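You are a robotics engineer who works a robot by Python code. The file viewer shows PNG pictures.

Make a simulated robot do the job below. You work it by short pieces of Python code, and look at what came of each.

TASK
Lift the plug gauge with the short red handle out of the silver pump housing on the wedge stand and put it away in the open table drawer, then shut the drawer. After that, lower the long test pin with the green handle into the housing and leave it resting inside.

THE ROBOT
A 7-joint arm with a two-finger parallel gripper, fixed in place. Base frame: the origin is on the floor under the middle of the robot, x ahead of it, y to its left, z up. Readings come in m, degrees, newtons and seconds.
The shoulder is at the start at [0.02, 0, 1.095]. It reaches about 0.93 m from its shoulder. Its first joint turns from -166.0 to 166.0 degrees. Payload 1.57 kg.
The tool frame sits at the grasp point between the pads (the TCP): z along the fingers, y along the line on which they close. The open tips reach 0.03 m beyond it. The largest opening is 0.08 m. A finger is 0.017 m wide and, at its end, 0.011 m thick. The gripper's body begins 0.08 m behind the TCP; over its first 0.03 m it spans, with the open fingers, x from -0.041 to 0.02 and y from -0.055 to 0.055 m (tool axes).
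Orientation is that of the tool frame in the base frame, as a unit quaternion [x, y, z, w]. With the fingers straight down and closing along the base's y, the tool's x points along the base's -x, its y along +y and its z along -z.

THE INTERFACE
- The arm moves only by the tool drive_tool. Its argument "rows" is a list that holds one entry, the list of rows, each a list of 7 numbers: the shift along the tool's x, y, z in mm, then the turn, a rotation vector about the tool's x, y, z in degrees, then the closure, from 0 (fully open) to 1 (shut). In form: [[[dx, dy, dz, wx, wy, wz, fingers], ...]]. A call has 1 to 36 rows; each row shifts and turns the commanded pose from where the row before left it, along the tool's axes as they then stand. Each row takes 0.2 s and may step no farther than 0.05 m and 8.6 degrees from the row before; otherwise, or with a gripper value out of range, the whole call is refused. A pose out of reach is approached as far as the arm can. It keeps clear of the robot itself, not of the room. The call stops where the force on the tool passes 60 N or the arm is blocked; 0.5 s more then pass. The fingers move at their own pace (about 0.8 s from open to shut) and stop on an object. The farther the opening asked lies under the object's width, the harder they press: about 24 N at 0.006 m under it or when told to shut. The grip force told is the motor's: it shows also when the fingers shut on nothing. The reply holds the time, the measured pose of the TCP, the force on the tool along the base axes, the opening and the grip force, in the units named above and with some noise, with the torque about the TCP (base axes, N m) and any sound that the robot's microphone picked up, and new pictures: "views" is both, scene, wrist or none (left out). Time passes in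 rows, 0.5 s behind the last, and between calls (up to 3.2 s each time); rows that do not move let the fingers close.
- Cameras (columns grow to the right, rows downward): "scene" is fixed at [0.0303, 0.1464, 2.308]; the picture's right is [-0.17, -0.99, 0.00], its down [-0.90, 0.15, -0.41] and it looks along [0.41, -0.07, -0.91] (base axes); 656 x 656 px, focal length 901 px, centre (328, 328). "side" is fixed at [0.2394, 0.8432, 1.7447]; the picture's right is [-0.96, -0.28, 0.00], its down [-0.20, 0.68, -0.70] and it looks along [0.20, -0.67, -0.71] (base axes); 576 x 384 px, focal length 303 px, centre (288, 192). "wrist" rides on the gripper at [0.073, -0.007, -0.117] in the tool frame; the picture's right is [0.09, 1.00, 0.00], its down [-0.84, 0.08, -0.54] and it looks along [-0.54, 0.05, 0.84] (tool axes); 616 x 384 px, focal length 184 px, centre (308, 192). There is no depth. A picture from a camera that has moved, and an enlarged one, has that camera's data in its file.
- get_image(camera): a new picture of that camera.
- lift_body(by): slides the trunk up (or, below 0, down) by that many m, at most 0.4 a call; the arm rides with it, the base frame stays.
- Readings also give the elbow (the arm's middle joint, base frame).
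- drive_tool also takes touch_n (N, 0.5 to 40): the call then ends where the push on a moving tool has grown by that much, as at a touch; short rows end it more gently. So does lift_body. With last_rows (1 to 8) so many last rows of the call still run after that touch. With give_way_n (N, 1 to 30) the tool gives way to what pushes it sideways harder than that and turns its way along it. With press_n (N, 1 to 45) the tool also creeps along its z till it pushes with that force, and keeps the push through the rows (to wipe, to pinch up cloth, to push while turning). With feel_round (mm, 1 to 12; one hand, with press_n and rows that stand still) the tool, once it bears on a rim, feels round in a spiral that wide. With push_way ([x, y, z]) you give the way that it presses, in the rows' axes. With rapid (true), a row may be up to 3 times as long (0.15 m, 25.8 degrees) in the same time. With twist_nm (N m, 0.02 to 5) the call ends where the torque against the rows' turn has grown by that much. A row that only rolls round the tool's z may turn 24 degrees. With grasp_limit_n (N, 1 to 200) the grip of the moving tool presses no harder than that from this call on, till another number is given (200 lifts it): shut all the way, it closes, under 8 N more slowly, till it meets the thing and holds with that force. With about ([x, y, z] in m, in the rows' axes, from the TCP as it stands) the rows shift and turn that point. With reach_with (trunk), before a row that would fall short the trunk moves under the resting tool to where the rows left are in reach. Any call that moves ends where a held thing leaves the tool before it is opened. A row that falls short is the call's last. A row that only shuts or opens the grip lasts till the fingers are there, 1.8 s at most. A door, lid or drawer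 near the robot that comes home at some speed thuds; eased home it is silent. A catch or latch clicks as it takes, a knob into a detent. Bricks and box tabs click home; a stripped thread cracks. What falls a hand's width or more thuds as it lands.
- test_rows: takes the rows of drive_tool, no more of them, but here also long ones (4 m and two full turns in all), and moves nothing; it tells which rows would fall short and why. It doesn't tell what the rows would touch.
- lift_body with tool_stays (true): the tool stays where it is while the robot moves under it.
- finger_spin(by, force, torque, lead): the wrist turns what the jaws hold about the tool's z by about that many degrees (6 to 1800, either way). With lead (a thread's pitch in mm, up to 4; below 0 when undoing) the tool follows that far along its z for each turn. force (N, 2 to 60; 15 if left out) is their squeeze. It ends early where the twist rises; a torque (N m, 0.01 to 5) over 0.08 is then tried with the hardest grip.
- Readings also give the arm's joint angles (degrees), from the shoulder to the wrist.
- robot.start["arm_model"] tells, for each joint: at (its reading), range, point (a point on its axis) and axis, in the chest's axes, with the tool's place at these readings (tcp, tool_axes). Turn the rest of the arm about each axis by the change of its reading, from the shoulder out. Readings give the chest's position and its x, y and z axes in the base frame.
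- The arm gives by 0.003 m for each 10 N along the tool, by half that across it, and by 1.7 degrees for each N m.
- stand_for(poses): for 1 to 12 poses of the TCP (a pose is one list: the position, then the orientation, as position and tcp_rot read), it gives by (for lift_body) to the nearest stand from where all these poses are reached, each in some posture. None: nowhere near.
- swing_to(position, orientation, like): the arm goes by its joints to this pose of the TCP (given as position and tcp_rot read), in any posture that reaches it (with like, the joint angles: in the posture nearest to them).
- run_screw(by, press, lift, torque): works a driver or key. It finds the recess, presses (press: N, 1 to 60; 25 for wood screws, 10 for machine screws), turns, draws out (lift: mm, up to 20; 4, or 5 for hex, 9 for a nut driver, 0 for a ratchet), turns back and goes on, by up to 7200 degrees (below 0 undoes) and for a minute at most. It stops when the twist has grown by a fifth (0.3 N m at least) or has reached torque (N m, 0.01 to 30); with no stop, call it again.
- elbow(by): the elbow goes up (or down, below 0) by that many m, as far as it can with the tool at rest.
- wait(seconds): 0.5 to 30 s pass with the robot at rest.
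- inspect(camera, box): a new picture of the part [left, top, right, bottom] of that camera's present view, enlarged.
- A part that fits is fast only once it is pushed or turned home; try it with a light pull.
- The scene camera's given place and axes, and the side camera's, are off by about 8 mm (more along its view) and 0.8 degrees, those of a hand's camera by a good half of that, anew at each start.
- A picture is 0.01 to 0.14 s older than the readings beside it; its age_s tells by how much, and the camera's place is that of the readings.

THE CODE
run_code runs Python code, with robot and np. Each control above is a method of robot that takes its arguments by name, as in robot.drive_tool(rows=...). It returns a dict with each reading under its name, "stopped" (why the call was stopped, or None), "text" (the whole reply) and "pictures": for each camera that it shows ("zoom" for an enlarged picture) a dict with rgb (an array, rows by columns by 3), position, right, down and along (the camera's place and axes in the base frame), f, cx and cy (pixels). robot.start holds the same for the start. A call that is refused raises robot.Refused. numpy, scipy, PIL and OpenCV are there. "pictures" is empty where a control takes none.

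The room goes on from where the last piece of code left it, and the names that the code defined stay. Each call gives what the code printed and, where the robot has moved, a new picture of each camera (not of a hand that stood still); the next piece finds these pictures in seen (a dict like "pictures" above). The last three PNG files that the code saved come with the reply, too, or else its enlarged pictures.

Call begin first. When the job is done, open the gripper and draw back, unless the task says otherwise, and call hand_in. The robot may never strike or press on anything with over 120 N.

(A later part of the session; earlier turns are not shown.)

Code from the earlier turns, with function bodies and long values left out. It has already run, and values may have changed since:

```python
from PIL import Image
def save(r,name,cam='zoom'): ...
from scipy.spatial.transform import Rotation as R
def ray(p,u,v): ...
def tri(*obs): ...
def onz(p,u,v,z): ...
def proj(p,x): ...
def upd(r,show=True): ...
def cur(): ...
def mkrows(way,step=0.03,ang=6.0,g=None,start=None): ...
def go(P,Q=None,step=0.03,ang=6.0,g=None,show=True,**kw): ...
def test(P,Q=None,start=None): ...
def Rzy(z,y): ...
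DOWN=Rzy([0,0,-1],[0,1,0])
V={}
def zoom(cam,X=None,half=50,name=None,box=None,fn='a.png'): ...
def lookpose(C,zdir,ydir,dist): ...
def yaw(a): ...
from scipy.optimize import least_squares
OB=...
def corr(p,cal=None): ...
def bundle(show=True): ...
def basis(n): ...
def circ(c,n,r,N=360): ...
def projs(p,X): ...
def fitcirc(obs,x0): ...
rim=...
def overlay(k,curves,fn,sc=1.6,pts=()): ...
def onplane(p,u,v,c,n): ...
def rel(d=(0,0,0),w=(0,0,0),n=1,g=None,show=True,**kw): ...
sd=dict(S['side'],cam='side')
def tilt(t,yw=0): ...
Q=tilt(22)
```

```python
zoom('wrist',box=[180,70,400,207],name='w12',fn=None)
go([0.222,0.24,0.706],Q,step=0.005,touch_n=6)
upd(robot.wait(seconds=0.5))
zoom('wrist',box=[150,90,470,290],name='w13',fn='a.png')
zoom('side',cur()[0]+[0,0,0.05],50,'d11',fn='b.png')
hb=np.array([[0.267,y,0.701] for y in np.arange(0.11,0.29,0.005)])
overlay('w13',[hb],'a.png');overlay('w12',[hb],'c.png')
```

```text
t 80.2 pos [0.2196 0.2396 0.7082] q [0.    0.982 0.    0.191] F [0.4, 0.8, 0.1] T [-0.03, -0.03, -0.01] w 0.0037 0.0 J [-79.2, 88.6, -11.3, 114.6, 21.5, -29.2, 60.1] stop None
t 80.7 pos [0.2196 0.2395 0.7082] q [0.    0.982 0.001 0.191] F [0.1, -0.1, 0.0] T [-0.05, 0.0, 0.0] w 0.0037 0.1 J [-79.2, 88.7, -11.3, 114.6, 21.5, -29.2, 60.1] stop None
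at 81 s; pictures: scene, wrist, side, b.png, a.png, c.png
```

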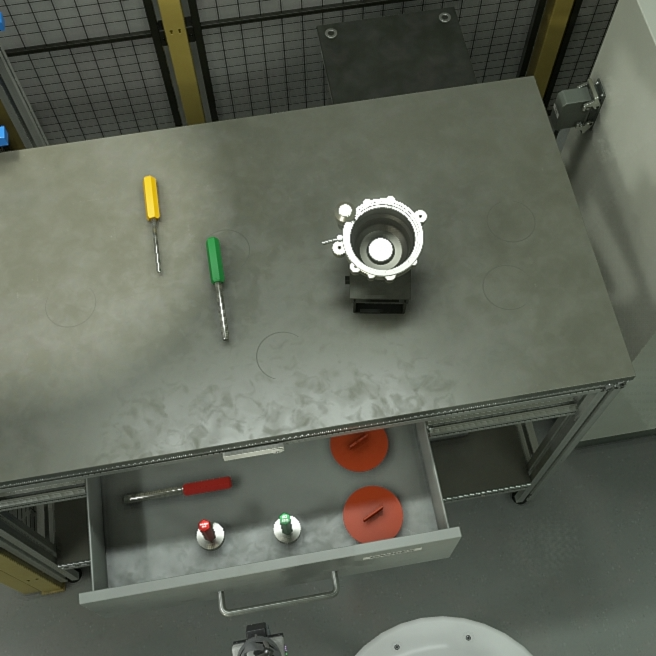

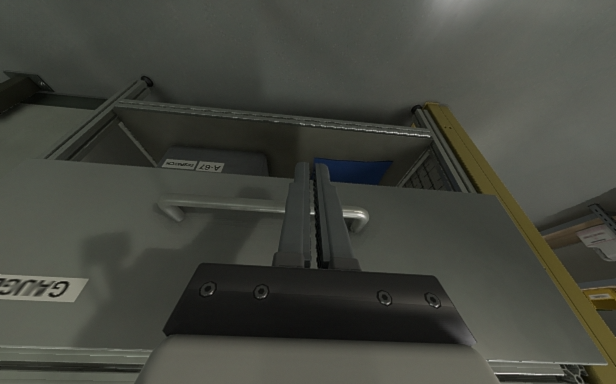

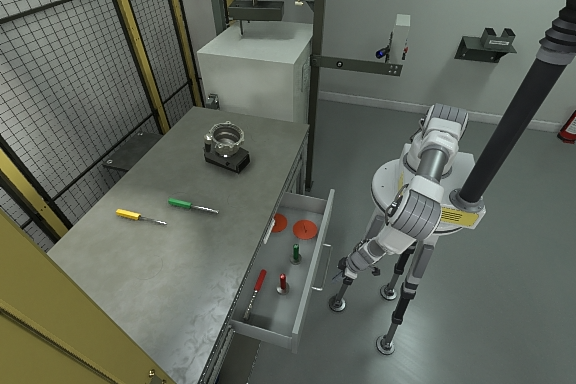

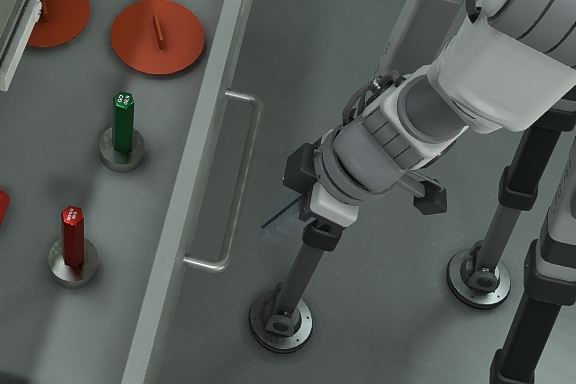

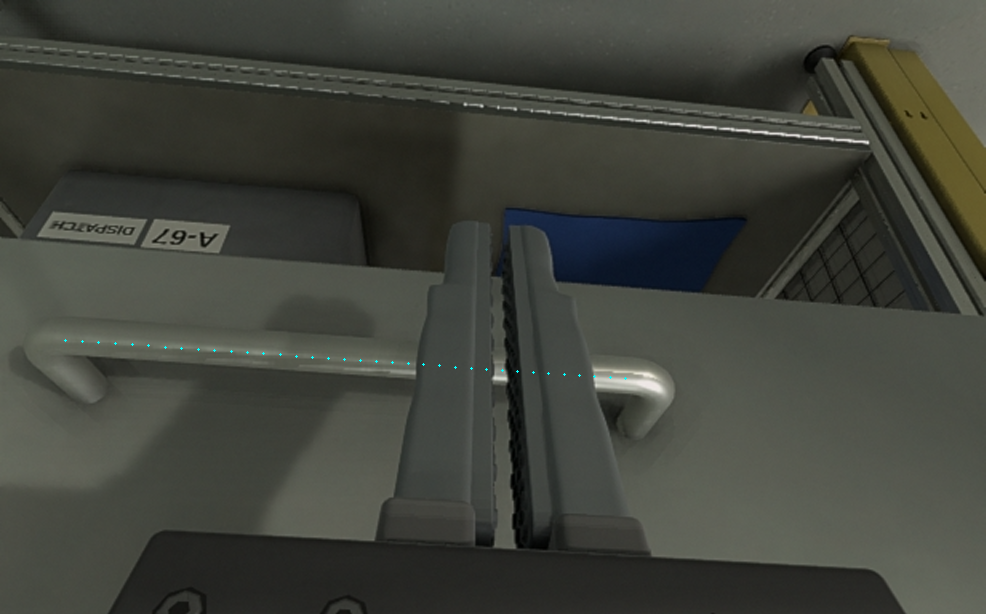

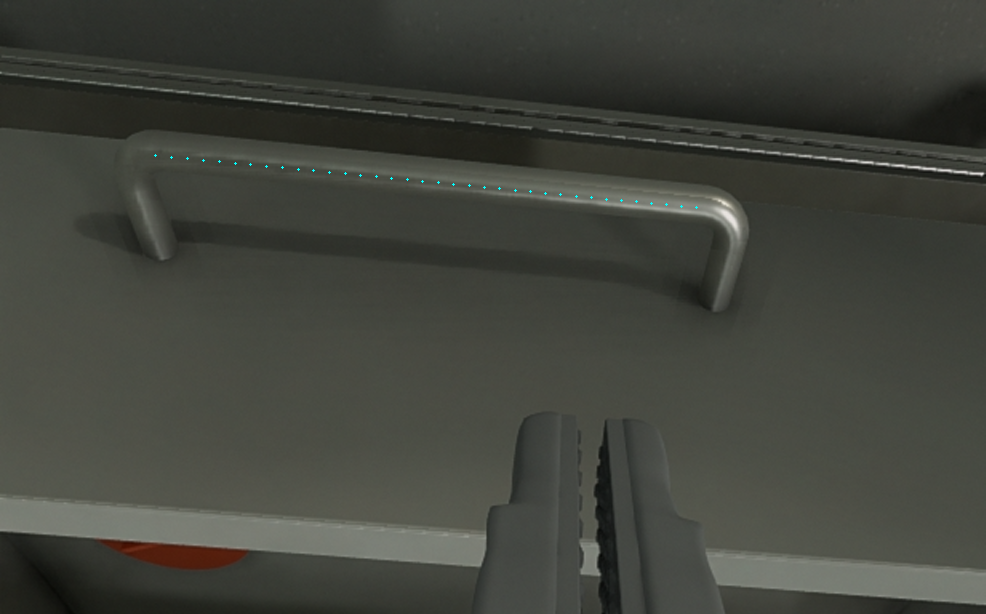

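```python
go([0.262,0.24,0.707],Q,step=0.002,touch_n=15)
go([0.35,0.24,0.707],Q,step=0.004,touch_n=15)
zoom('side',cur()[0]+[0.05,0,0.05],60,'d11',fn='b.png')
```

```text
t 85.6 pos [0.264  0.2402 0.7052] q [0.    0.982 0.001 0.19 ] F [-4.0, -0.4, 0.2] T [-0.03, 0.02, 0.03] w 0.0039 0.2 J [-73.1, 88.7, -13.3, 111.4, 16.7, -27.6, 58.1] stop None
t 90.4 pos [0.3504 0.2393 0.7066] q [0.    0.982 0.    0.19 ] F [-3.0, 0.4, -2.7] T [0.04, 0.05, 0.03] w 0.0039 0.0 J [-62.2, 88.1, -16.6, 103.2, 7.2, -21.6, 56.1] stop None
at 91 s; pictures: scene, wrist, side, b.png
```

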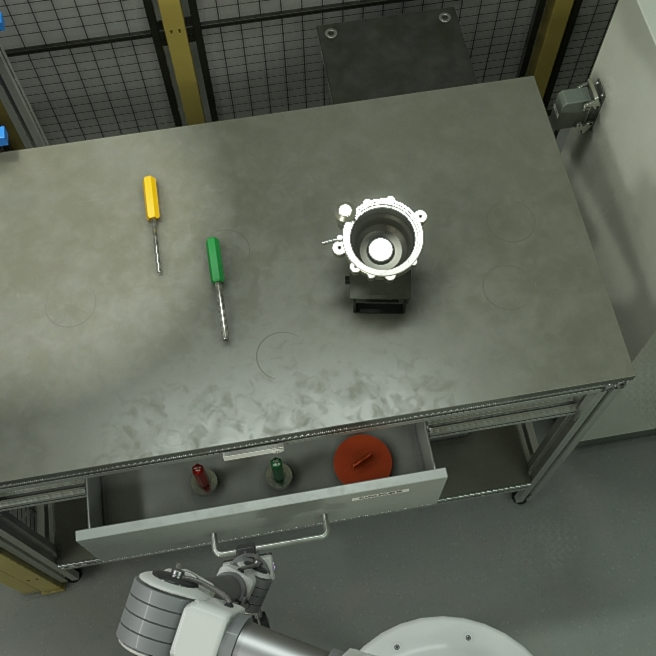

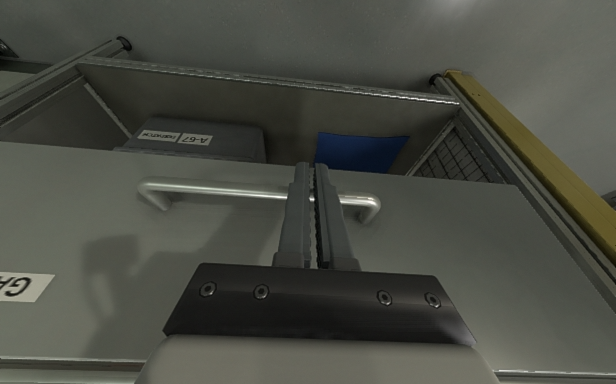

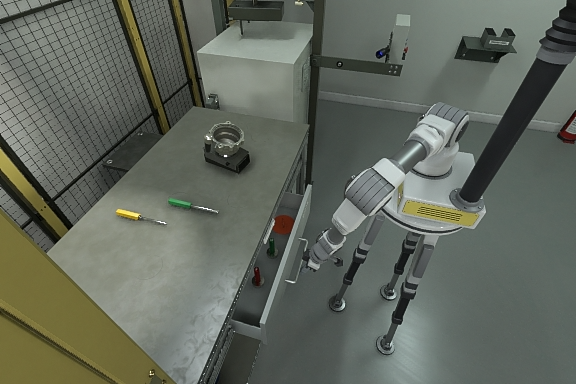

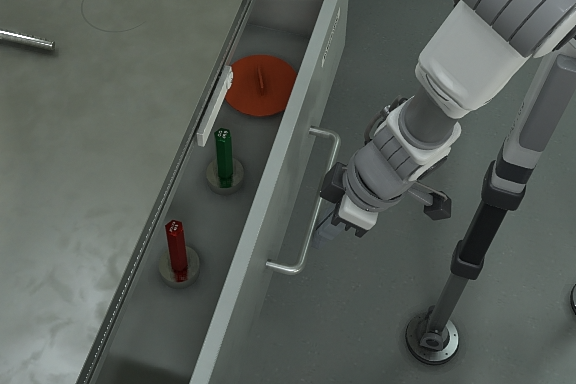

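```python
r=go([0.42,0.24,0.707],Q,step=0.004,touch_n=8)
zoom('side',cur()[0]+[0.05,0,0.08],60,'d11',fn='a.png')
if not r['stopped']:
    r=go([0.485,0.24,0.707],Q,step=0.002,touch_n=8)
print(r['text'])
zoom('side',cur()[0]+[0.05,0,0.08],60,'d11',fn='b.png')
```

```text
t 94.7 pos [0.4203 0.2388 0.7065] q [-0.002  0.982 -0.002  0.189] F [-3.5, 0.8, -3.9] T [0.0, 0.09, 0.04] w 0.0039 0.6 J [-53.7, 88.1, -17.4, 94.2, 2.0, -15.0, 52.9] stop None
t 99.0 pos [0.4466 0.2401 0.7059] q [-0.001  0.982 -0.004  0.187] F [-2.7, 0.2, -2.3] T [-0.03, 0.04, 0.01] w 0.0038 0.4 J [-49.8, 88.1, -16.9, 89.9, -0.2, -11.6, 51.2] stop stopped in row 18: the force on the tool changed by as much as was asked; the commanded pose now lies on the row's line, as far along as the tool got
time: 99.0
position: [0.4466, 0.2401, 0.7059]
tcp_rot: [-0.001, 0.982, -0.004, 0.187]
wrist_force: [-2.7, 0.2, -2.3]
ft_torque: [-0.03, 0.04, 0.01]
grip_width: 0.0038
grip_force: 0.4
joint angles: [-49.8, 88.1, -16.9, 89.9, -0.2, -11.6, 51.2]
elbow: [0.2591, 0.2666, 1.2426]
joints allow a turn about the tool's z of: [250.0, -190.0]
trunk travel left (down, up): [-0.442, 0.038]
chest position: [-0.0009, -0.0003, 1.2626]
chest axes: [[1.0, 0.0, 0.0], [0.0, 1.0, -0.0001], [0.0, 0.0001, 1.0]]
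stopped in row 18: the force on the tool changed by as much as was asked; the commanded pose now lies on the row's line, as far along as the tool got
time: 99.0
position: [0.4466, 0.2401, 0.7059]
tcp_rot: [-0.001, 0.982, -0.004, 0.187]
wrist_force: [-2.7, 0.2, -2.3]
ft_torque: [-0.03, 0.04, 0.01]
grip_width: 0.0038
grip_force: 0.4
joint angles: [-49.8, 88.1, -16.9, 89.9, -0.2, -11.6, 51.2]
elbow: [0.2591, 0.2666, 1.2426]
joints allow a turn about the tool's z of: [250.0, -190.0]
trunk travel left (down, up): [-0.442, 0.038]
chest position: [-0.0009, -0.0003, 1.2626]
chest axes: [[1.0, 0.0, 0.0], [0.0, 1.0, -0.0001], [0.0, 0.0001, 1.0]]
stopped in row 18: the force on the tool changed by as much as was asked; the commanded pose now lies on the row's line, as far along as the tool got
at 99 s; pictures: scene, wrist, side, a.png, b.png
```

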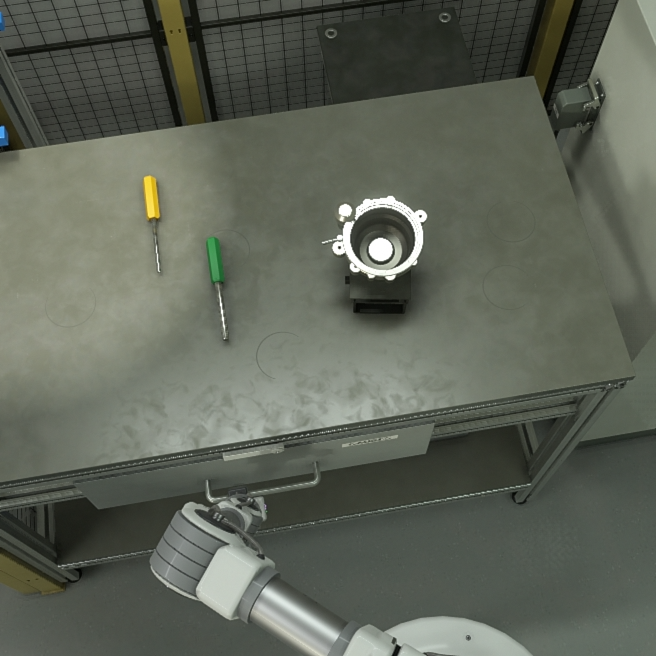

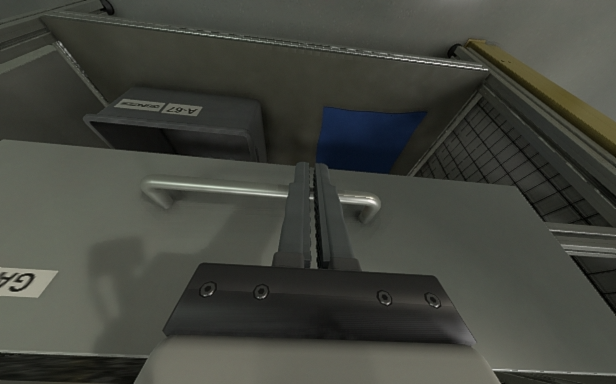

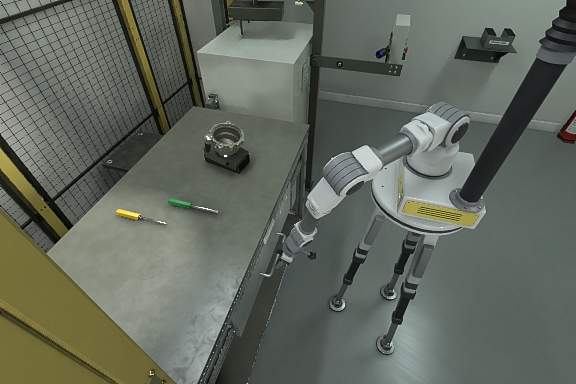

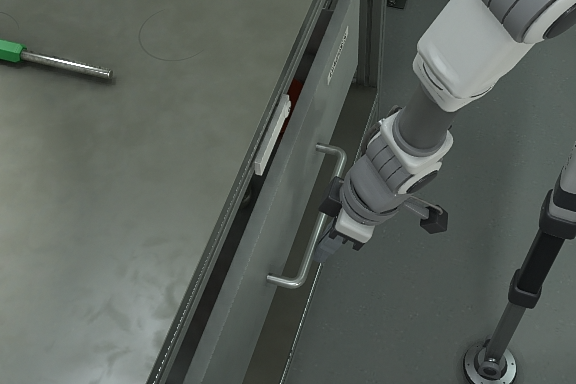

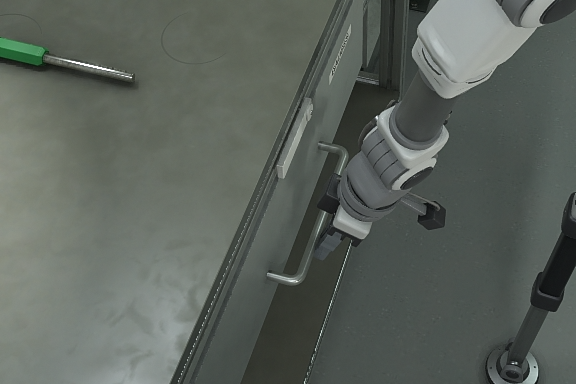

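```python
for i in range(5):
    d=Q.inv().apply([0.8,0,0])
    rel(d,show=False)
    r=upd(robot.wait(seconds=0.6),False);print(r['position'],r['wrist_force'],r['ft_torque'])
    if r['wrist_force'][0]<-15: break
print(r['text'])
```

```text
[0.4465, 0.2402, 0.7059] [-2.7, -0.7, -1.8] [-0.03, 0.08, -0.01]
[0.4465, 0.2402, 0.7059] [-4.6, -0.6, -2.2] [-0.02, 0.12, 0.02]
[0.4465, 0.2402, 0.7059] [-5.0, 0.1, -2.4] [-0.03, 0.07, 0.0]
[0.4465, 0.2404, 0.706] [-7.3, -1.2, -0.8] [-0.02, 0.07, 0.01]
[0.4466, 0.2403, 0.706] [-8.6, -0.1, -1.3] [-0.02, 0.1, 0.02]
time: 103.6
position: [0.4466, 0.2403, 0.706]
tcp_rot: [0.002, 0.982, -0.003, 0.188]
wrist_force: [-8.6, -0.1, -1.3]
mean force: [-9.03, -1.15, -0.94]
ft_torque: [-0.02, 0.1, 0.02]
grip_width: 0.0035
grip_force: 0.1
joint angles: [-49.9, 88.2, -16.9, 89.8, 0.2, -11.6, 51.4]
elbow: [0.2605, 0.2712, 1.2415]
trunk travel left (down, up): [-0.442, 0.038]
chest position: [-0.0012, -0.0004, 1.2626]
chest axes: [[1.0, 0.0, 0.0004], [0.0, 1.0, 0.0], [-0.0004, 0.0, 1.0]]
at 104 s; pictures: scene, wrist, side
```

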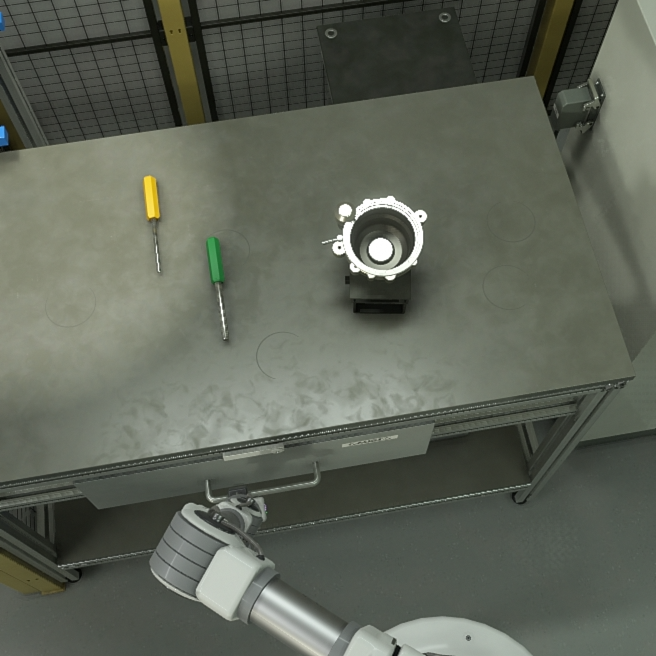

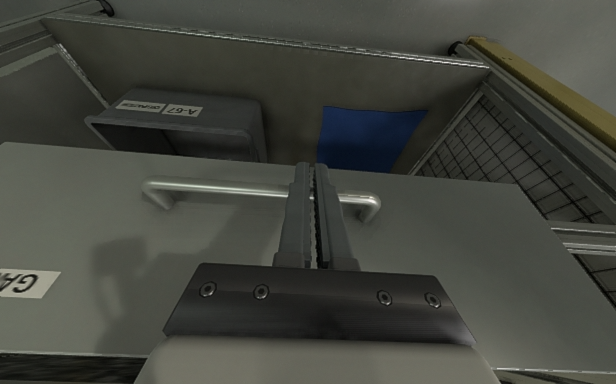

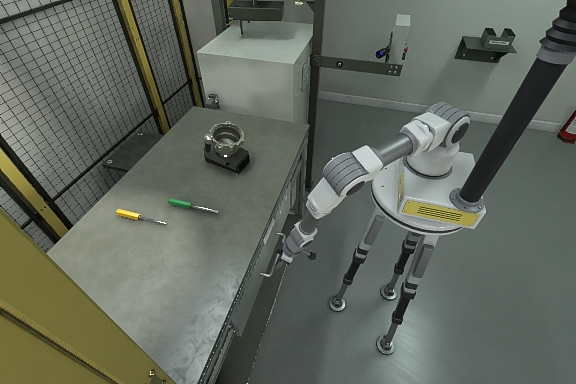

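```python
zA=zoom('scene',box=[190,420,330,560],name='s6',fn=None)
go([0.41,0.24,0.708],Q,step=0.006)
go([0.38,0.25,0.85],tilt(10),step=0.02)
upd(robot.wait(seconds=4))
zoom('scene',box=[190,420,330,560],name='s7',fn='a.png')
zoom('wrist',box=[100,100,520,360],name='w14',fn='b.png')
zoom('side',box=[205,245,295,345],name='d12',fn='c.png')
```

```text
t 105.4 pos [0.4149 0.2399 0.7112] q [-0.001  0.98  -0.001  0.197] F [0.1, -0.2, -0.1] T [-0.01, -0.01, -0.04] w 0.004 0.1 J [-54.8, 87.8, -17.6, 95.7, 3.8, -16.5, 52.2] stop None
t 107.5 pos [0.3798 0.2478 0.8494] q [-0.001  0.996  0.005  0.087] F [-0.1, 0.0, -0.3] T [0.03, -0.01, -0.01] w 0.004 0.0 J [-43.9, 61.6, -7.2, 112.2, -5.8, -1.6, 46.6] stop None
t 111.5 pos [0.3799 0.2479 0.8493] q [0.    0.996 0.004 0.087] F [-0.6, 0.3, 0.1] T [0.04, -0.01, 0.01] w 0.004 0.1 J [-43.9, 61.7, -7.2, 112.2, -5.8, -1.6, 46.6] stop None
at 112 s; pictures: scene, wrist, side, a.png, b.png, c.png
```

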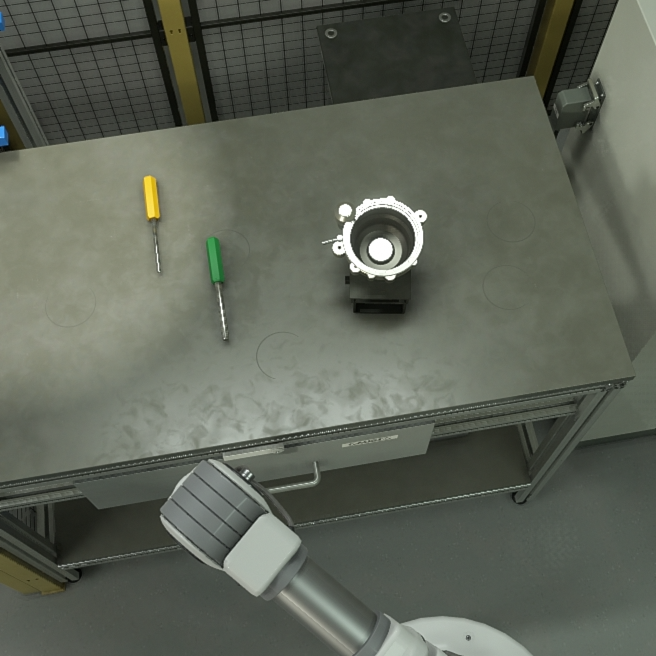

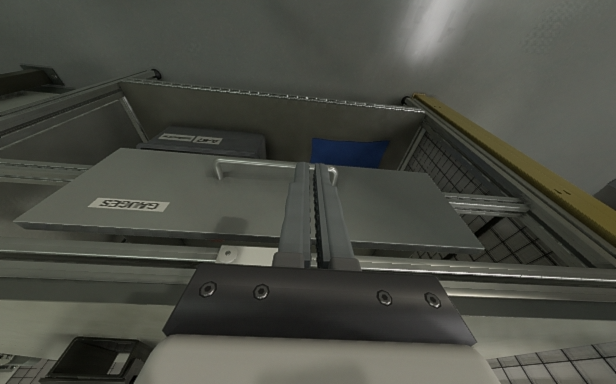

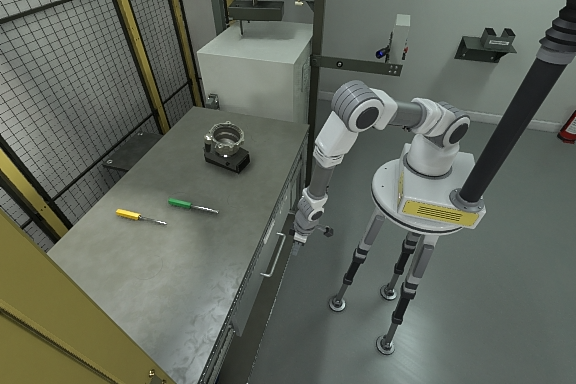

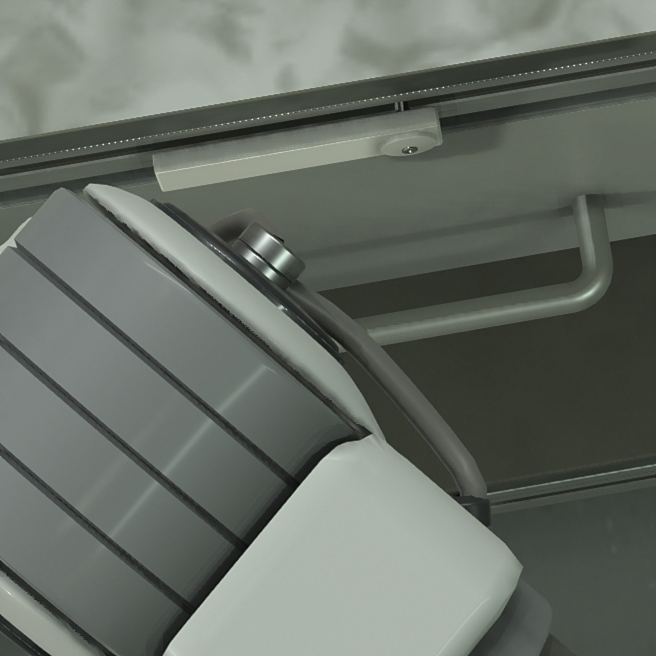

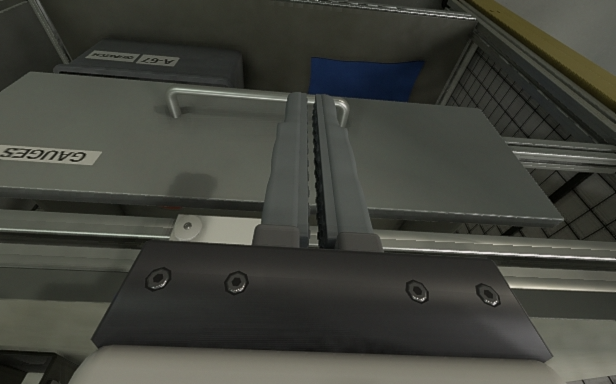

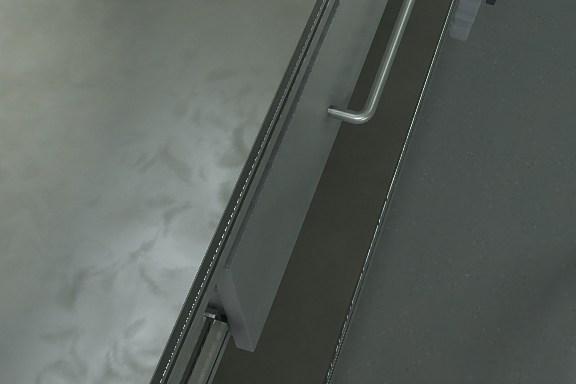

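```python
go([0.39,0.24,1.05],DOWN,step=0.025,g=0.0)
go([0.55,0.08,1.19],DOWN,step=0.03)
Cb=np.array([0.77,-0.065,0.99])
go([0.70,-0.06,1.13],tilt(8),step=0.02)
upd(robot.wait(seconds=0.5));zoom('wrist',Cb,55,'w15',fn='a.png')
go([0.70,-0.06,1.17],tilt(8),step=0.02)
P,Q=[0.735,-0.085,1.15],Rzy([0.3,0.0,-1],yaw(70));print(test(P,Q))
go(P,Q,step=0.02)
upd(robot.wait(seconds=0.5));zoom('wrist',Cb,55,'w16',fn='b.png')
```

```text
t 113.8 pos [0.3913 0.241  1.0498] q [-0.003  1.     0.    -0.002] F [-0.2, 0.9, -0.6] T [0.0, 0.03, 0.04] w 0.0795 0.0 J [-27.3, 34.0, 6.9, 113.1, -6.8, 33.3, 38.6] stop None
t 116.1 pos [0.5492 0.0807 1.1915] q [0.003 1.    0.    0.002] F [0.6, 0.1, 0.8] T [-0.02, -0.02, 0.01] w 0.0795 0.1 J [-4.2, 32.0, 6.3, 86.9, -3.8, 61.1, 11.7] stop None
t 118.9 pos [ 0.6988 -0.0619  1.1298] q [ 0.001  0.998 -0.001  0.067] F [0.8, 0.3, 0.7] T [0.01, 0.05, 0.02] w 0.0795 0.0 J [7.6, 56.8, 4.9, 52.4, -3.9, 63.3, -3.4] stop None
t 119.4 pos [ 0.699  -0.0618  1.1295] q [ 0.001  0.998 -0.001  0.068] F [-0.2, 0.7, 0.8] T [0.02, 0.0, 0.0] w 0.0795 0.0 J [7.5, 56.7, 4.9, 52.5, -4.0, 63.2, -3.3] stop None
t 120.3 pos [ 0.6999 -0.0596  1.1704] q [-0.003  0.997 -0.001  0.072] F [0.3, -0.3, -0.2] T [0.01, -0.01, -0.04] w 0.0795 0.1 J [7.3, 54.4, 5.0, 50.1, -3.9, 67.4, -3.7] stop None
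every row is in reach
t 123.2 pos [ 0.7352 -0.0856  1.1495] q [-0.561  0.815 -0.083  0.119] F [0.6, -0.3, 0.0] T [-0.01, 0.01, 0.03] w 0.0795 0.0 J [14.7, 58.0, 17.7, 49.4, -15.3, 57.7, -70.0] stop None
t 123.7 pos [ 0.7352 -0.0855  1.1495] q [-0.561  0.815 -0.084  0.119] F [-0.2, 0.2, -0.7] T [0.01, -0.02, 0.0] w 0.0795 0.1 J [14.7, 57.9, 17.6, 49.6, -15.4, 57.6, -69.9] stop None
at 124 s; pictures: scene, wrist, side, a.png, b.png
```

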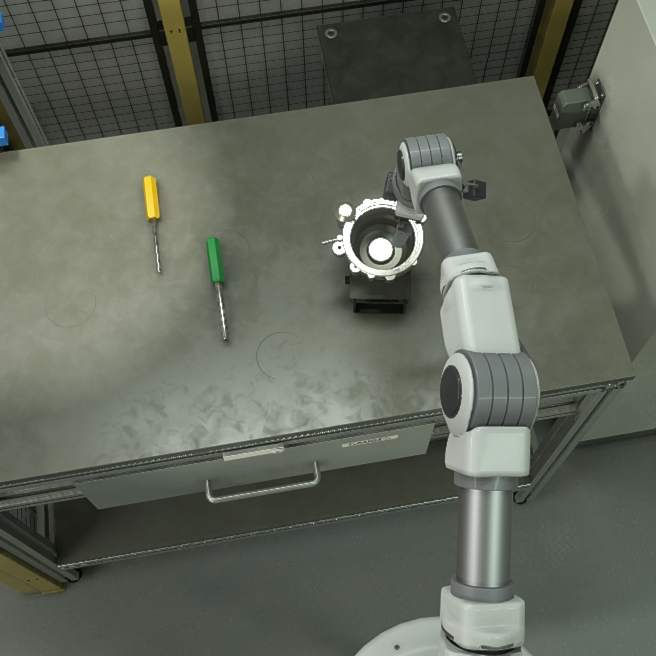

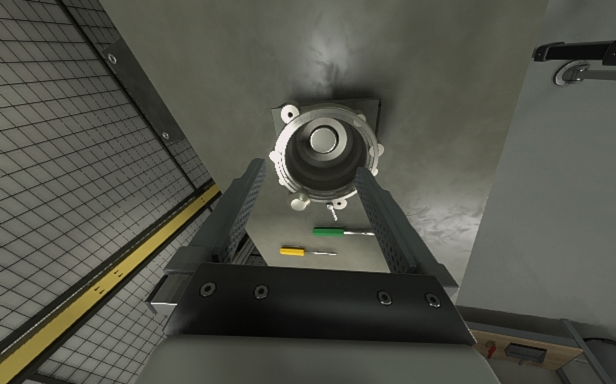

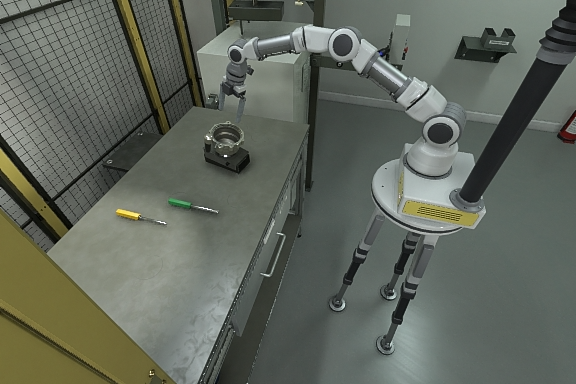

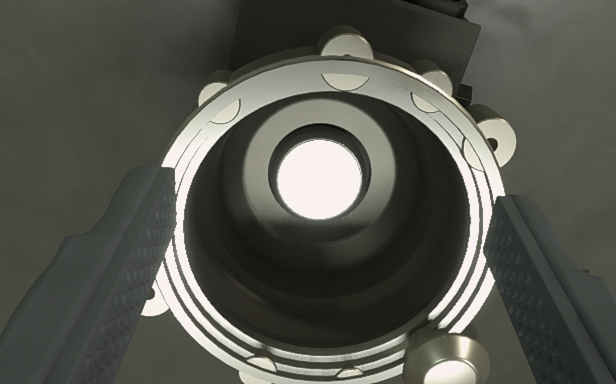

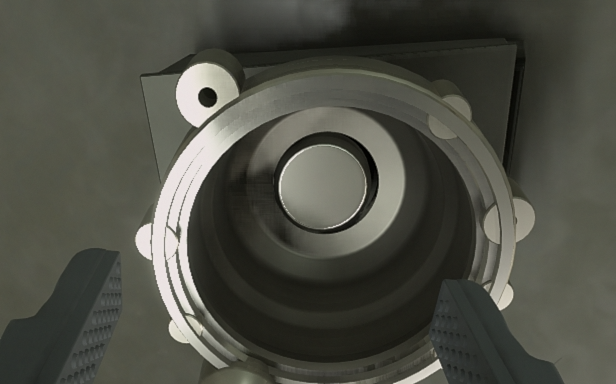

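```python
import scipy.ndimage as ndi
for k,fn,box in [('w15','a.png',(219,80,419,280)),('w16','b.png',(225,85,425,285)),('s5','c.png',(215,190,475,450))]:
    im=Image.fromarray(V[k]['rgb']).crop(box).resize((800,800),Image.BICUBIC)
    im=Image.fromarray((255*(np.array(im)/255.)**0.6).astype(np.uint8));im.save(fn)
c,n,r=rim
def fitco(obs):
    # circle with the housing's normal
    def res(x):
        cc=x[:3];out=[]
        for k,pts in obs.items():
            p=corr(V[k])
            for uv in pts: out.append((np.linalg.norm(onplane(p,*uv,cc,n)-cc)-x[3])*1000)
        return out
    s=least_squares(res,np.r_[c-0.07*n,0.03]);d=s.x[:3]-c
    print(s.x,'depth',-d@n,'off',d-n*(d@n),np.round(s.fun,1));return s.x
boss=fitco(dict(w15=[(277,179),(362,179),(319,139),(319,219)],w16=[(278,186),(367,186),(322,144),(322,230)],s5=[(284,312),(406,312),(345,254),(345,371)]))
ring=fitco(dict(w15=[(268,172),(371,172),(320,123)],w16=[(274,182),(379,182),(326,131),(326,234)],s5=[(270,321),(420,321),(345,250),(345,393)]))
flo=fitco(dict(w15=[(243,170),(396,170),(320,98)],w16=[(246,182),(405,182),(326,107),(326,258)],s5=[(235,322),(458,322),(345,214)]))
inn=fitco(dict(w15=[(184,215),(471,215),(327,91),(327,349)],w16=[(187,240),(474,225),(330,367)],s5=[(183,250),(528,250),(355,90),(355,421)]))
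```

```text
[ 0.769  -0.0642  0.9818  0.0197] depth 0.07220188307497231 off [ 0.     -0.0005  0.    ] [ 0.1 -0.3 -0.4 -0.8  0.8  0.1  0.   0.8 -0.1  0.1 -0.3  0.1]
[ 0.7681 -0.0643  0.9779  0.0241] depth 0.07575310814391997 off [-0.0017 -0.0004 -0.0004] [ 0.2 -0.4 -0.2  0.1 -0.3 -0.1  0.5  0.2  0.2 -0.5  0.3]
[ 0.7677 -0.0643  0.9809  0.0355] depth 0.07273708491376114 off [-0.0014 -0.0005 -0.0003] [-0.1 -0.5  0.2  1.  -0.1 -0.8  0.3  0.2  0.8 -1. ]
[ 0.7536 -0.0612  1.0438  0.053 ] depth 0.008188862465180212 off [-0.0004 -0.0002 -0.0001] [ 0.2  0.3 -0.9 -2.3  0.3 -0.1  1.1  0.   0.9  0.8 -0.2]
at 124 s; pictures: a.png, b.png, c.png
```

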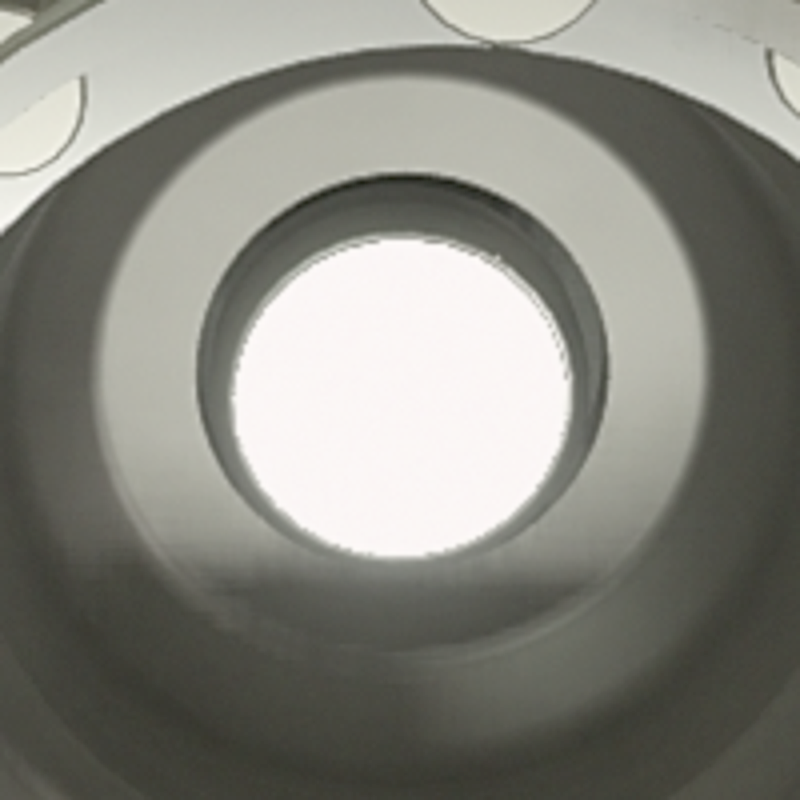

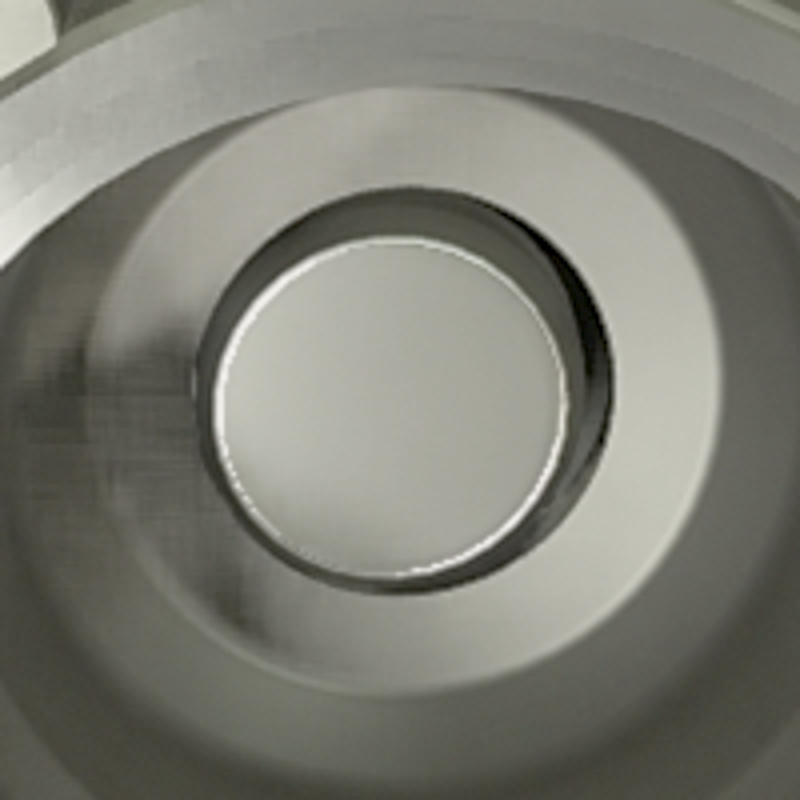

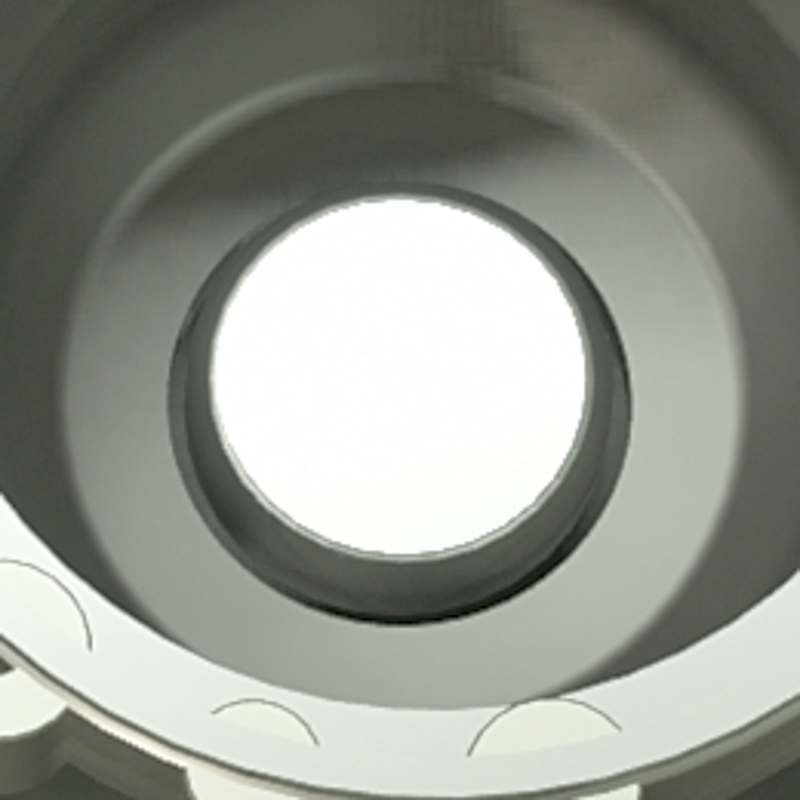

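```python
go([0.68,0.0,1.2],Rzy([0.3,0.0,-1],yaw(35)),step=0.025)
go([0.70,0.20,1.10],tilt(25),step=0.025)
upd(robot.wait(seconds=0.5));zoom('wrist',[0.78,0.22,0.91],65,'w17',fn='a.png')
r=upd(robot.lift_body(by=-0.15,tool_stays=True));print(r['chest position'])
Q1=tilt(38)
gp=np.array([0.815,0.219,0.9115])
print(test(gp-Q1.apply([0,0,0.024]),Q1))
go(gp-Q1.apply([0,0,0.10]),Q1,step=0.02,g=0.35)
upd(robot.wait(seconds=0.5));zoom('wrist',[0.775,0.22,0.91],90,'w18',fn='b.png')
zoom('side',[0.78,0.22,0.94],35,'d13',fn='c.png')
```

```text
t 125.2 pos [ 0.6806 -0.0005  1.2008] q [-0.284  0.948 -0.039  0.138] F [-0.3, 0.6, 0.7] T [-0.03, 0.0, 0.01] w 0.0795 0.1 J [6.0, 42.6, 10.3, 68.7, -8.6, 52.9, -28.5] stop None
t 127.7 pos [0.698  0.2012 1.1001] q [-0.004  0.976 -0.001  0.216] F [0.1, 0.1, 0.1] T [-0.01, 0.02, -0.02] w 0.0795 0.1 J [-22.0, 53.4, -5.4, 68.0, -6.8, 35.4, 24.0] stop None
t 128.2 pos [0.6982 0.2009 1.1   ] q [-0.005  0.976 -0.001  0.216] F [0.6, -0.7, -0.7] T [0.04, 0.02, 0.03] w 0.0795 0.1 J [-21.9, 53.3, -5.4, 68.0, -6.8, 35.3, 23.9] stop None
t 131.0 pos [0.6981 0.2011 1.0999] q [-0.005  0.976 -0.001  0.217] F [-0.3, 1.0, 0.0] T [-0.02, 0.01, -0.03] w 0.0795 0.1 J [-20.8, 44.8, -3.6, 57.7, -6.6, 53.9, 21.1] stop None
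[0.001, -0.0011, 1.1135]
every row is in reach
t 132.7 pos [0.7547 0.2191 0.989 ] q [0.001 0.946 0.002 0.324] F [-0.4, -0.6, -0.6] T [-0.02, -0.01, 0.01] w 0.0518 0.1 J [-25.0, 55.7, -9.9, 61.3, -10.6, 28.3, 29.9] stop None
t 133.2 pos [0.7544 0.2193 0.9895] q [0.001 0.946 0.002 0.325] F [0.0, -1.1, -0.7] T [0.02, 0.0, -0.01] w 0.0518 0.0 J [-25.1, 55.6, -9.9, 61.3, -10.6, 28.2, 29.9] stop None
at 133 s; pictures: scene, wrist, side, a.png, b.png, c.png
```

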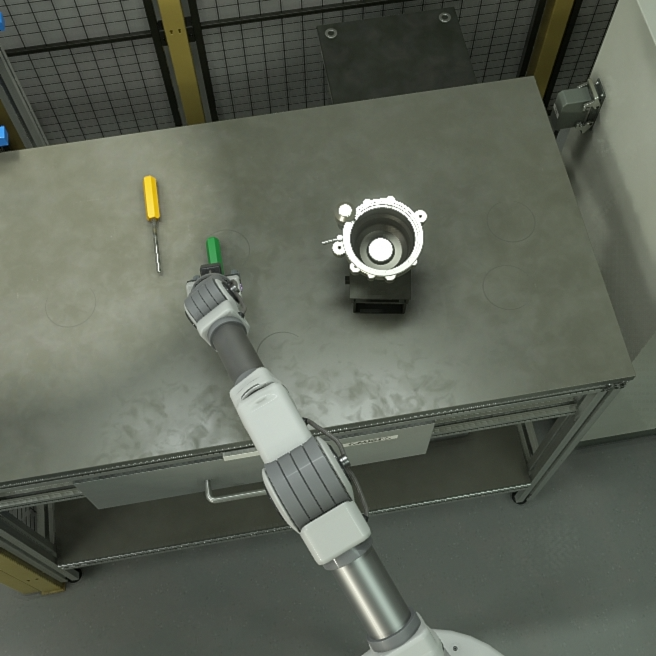

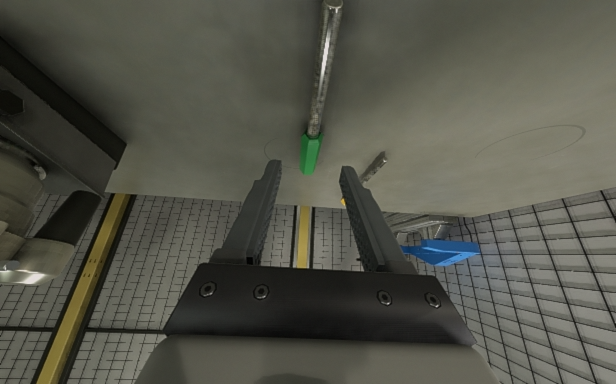

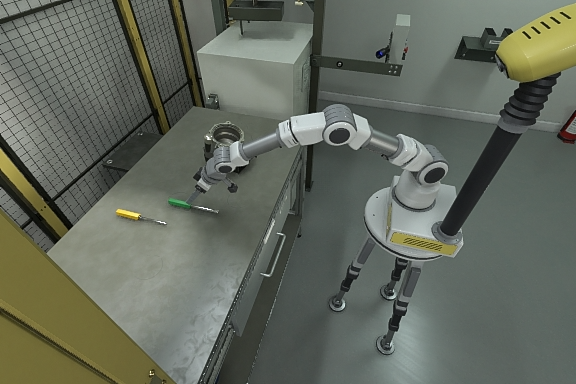

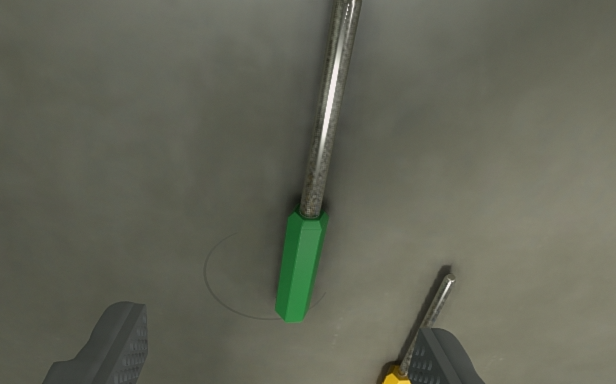

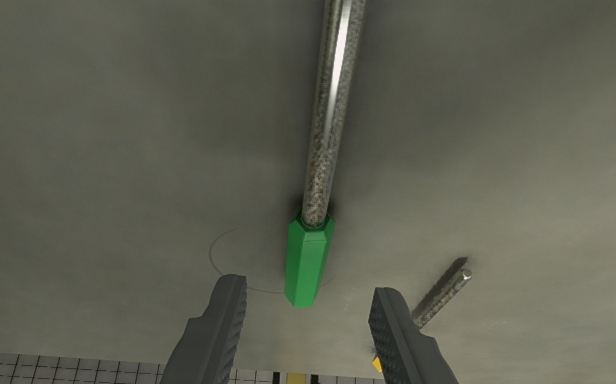

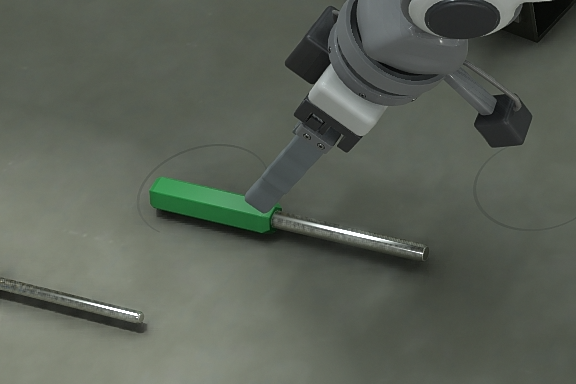

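```python
V['w18f']=dict(seen['wrist'],cam='wrist')
OB['gtip']['w18f']=(332.5,5);OB['gtip']['d13']=(425,253)
OB['gneck']['w18']=(315,219);OB['gneck']['w17']=(311,213);OB['gneck']['d13']=(275,218)
OB['ytip']['w17']=(451,277);OB['ytip']['w18']=(467,275)
PT=bundle(False);print(PT['gtip'],PT['gneck'],PT['ytip'])
print([onz(corr(V[k]),*uv,0.9115) for k,uv in [('z4',(353,255)),('d13',(155,194)),('w17',(291,315))]])
line=np.array([PT['gtip']+(PT['gneck']-PT['gtip'])*t for t in np.linspace(0,1.8,37)])
overlay('w18',[line],'a.png');overlay('d13',[line],'b.png')
```

```text
wrist [-4.4662 -0.4171 -2.4135] [-0.2213  0.1744  0.0954]
scene [ 2.8189 -4.1343 -6.0946] [ 0.4649 -0.3645  0.3923]
side [-0.5395 -1.6244  3.941 ] [-0.069   0.2308  0.1013]
cost 13.71420408928218 78
[0.6812 0.2197 0.9127] [0.7921 0.2198 0.912 ] [0.8311 0.3197 0.9127]
[array([0.8827, 0.2192, 0.9115]), array([0.8815, 0.2223, 0.9115]), array([0.8833, 0.219 , 0.9115])]
at 133 s; pictures: a.png, b.png
```

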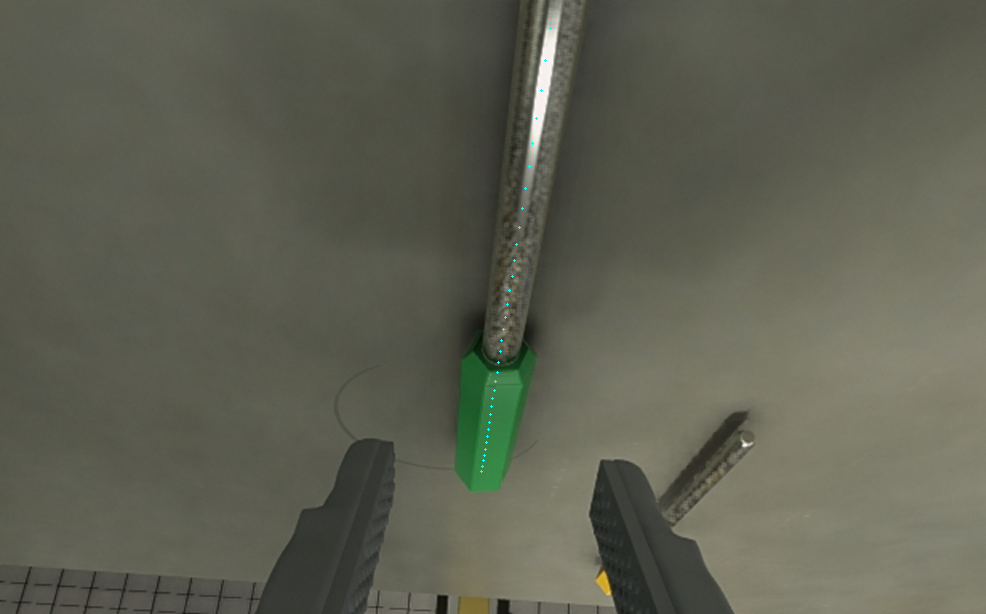

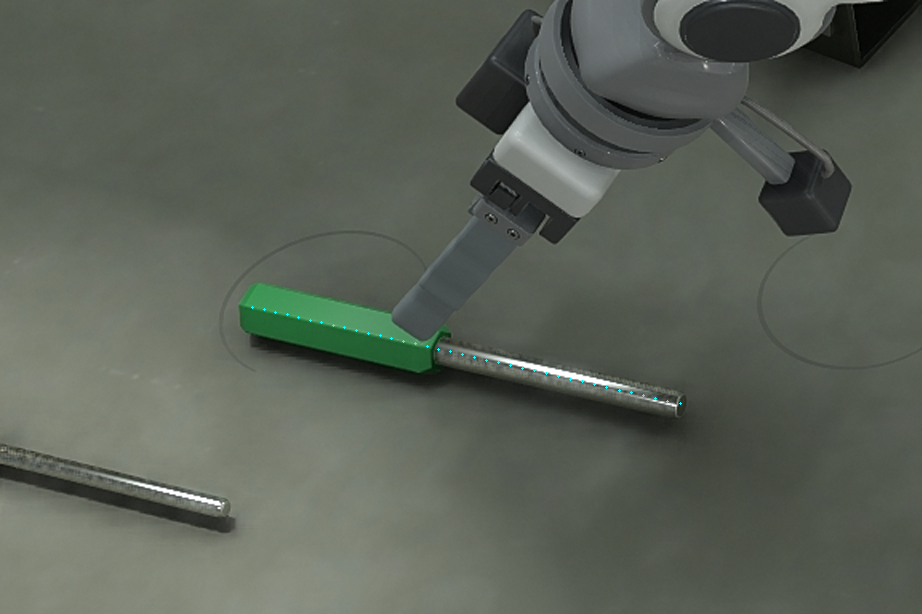

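```python
gp=np.array([0.815,0.2198,0.912])
P1=gp-Q1.apply([0,0,0.024])
go(P1+[0,0,0.025],Q1,step=0.012)
r=go(P1+[0,0,-0.004],Q1,step=0.0012,touch_n=2.5,show=True)
p,q=cur();print('lowest corner',(p+q.apply([0.0085,0,0.03])))
zoom('wrist',p,70,'w19',fn='a.png');zoom('side',[0.78,0.22,0.94],35,'d14',fn='b.png')
```

```text
t 134.7 pos [0.7993 0.2174 0.9555] q [0.002 0.945 0.001 0.327] F [0.0, 0.4, -0.3] T [-0.02, 0.02, -0.01] w 0.0518 0.1 J [-21.6, 67.7, -8.0, 42.7, -9.6, 34.1, 27.4] stop None
t 140.3 pos [0.8009 0.2214 0.9286] q [ 0.     0.945 -0.003  0.327] F [0.5, 1.0, -0.1] T [0.03, -0.07, -0.04] w 0.0518 0.0 J [-22.1, 70.7, -8.7, 41.2, -9.9, 33.0, 28.5] stop stopped in row 24: the force on the tool changed by as much as was asked; the commanded pose now lies on the row's line, as far along as the tool got
time: 140.3
position: [0.8009, 0.2214, 0.9286]
tcp_rot: [0.0, 0.945, -0.003, 0.327]
wrist_force: [0.5, 1.0, -0.1]
ft_torque: [0.03, -0.07, -0.04]
grip_width: 0.0518
grip_force: 0.0
joint angles: [-22.1, 70.7, -8.7, 41.2, -9.9, 33.0, 28.5]
elbow: [0.3457, 0.1245, 1.1992]
joints allow a turn about the tool's z of: [160.0, -220.0]
trunk travel left (down, up): [-0.292, 0.188]
chest position: [0.0009, -0.0012, 1.1139]
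chest axes: [[1.0, 0.0, 0.0], [0.0, 1.0, 0.0], [0.0, 0.0, 1.0]]
stopped in row 24: the force on the tool changed by as much as was asked; the commanded pose now lies on the row's line, as far along as the tool got
lowest corner [0.8128 0.2212 0.8998]
at 140 s; pictures: scene, wrist, side, a.png, b.png
```

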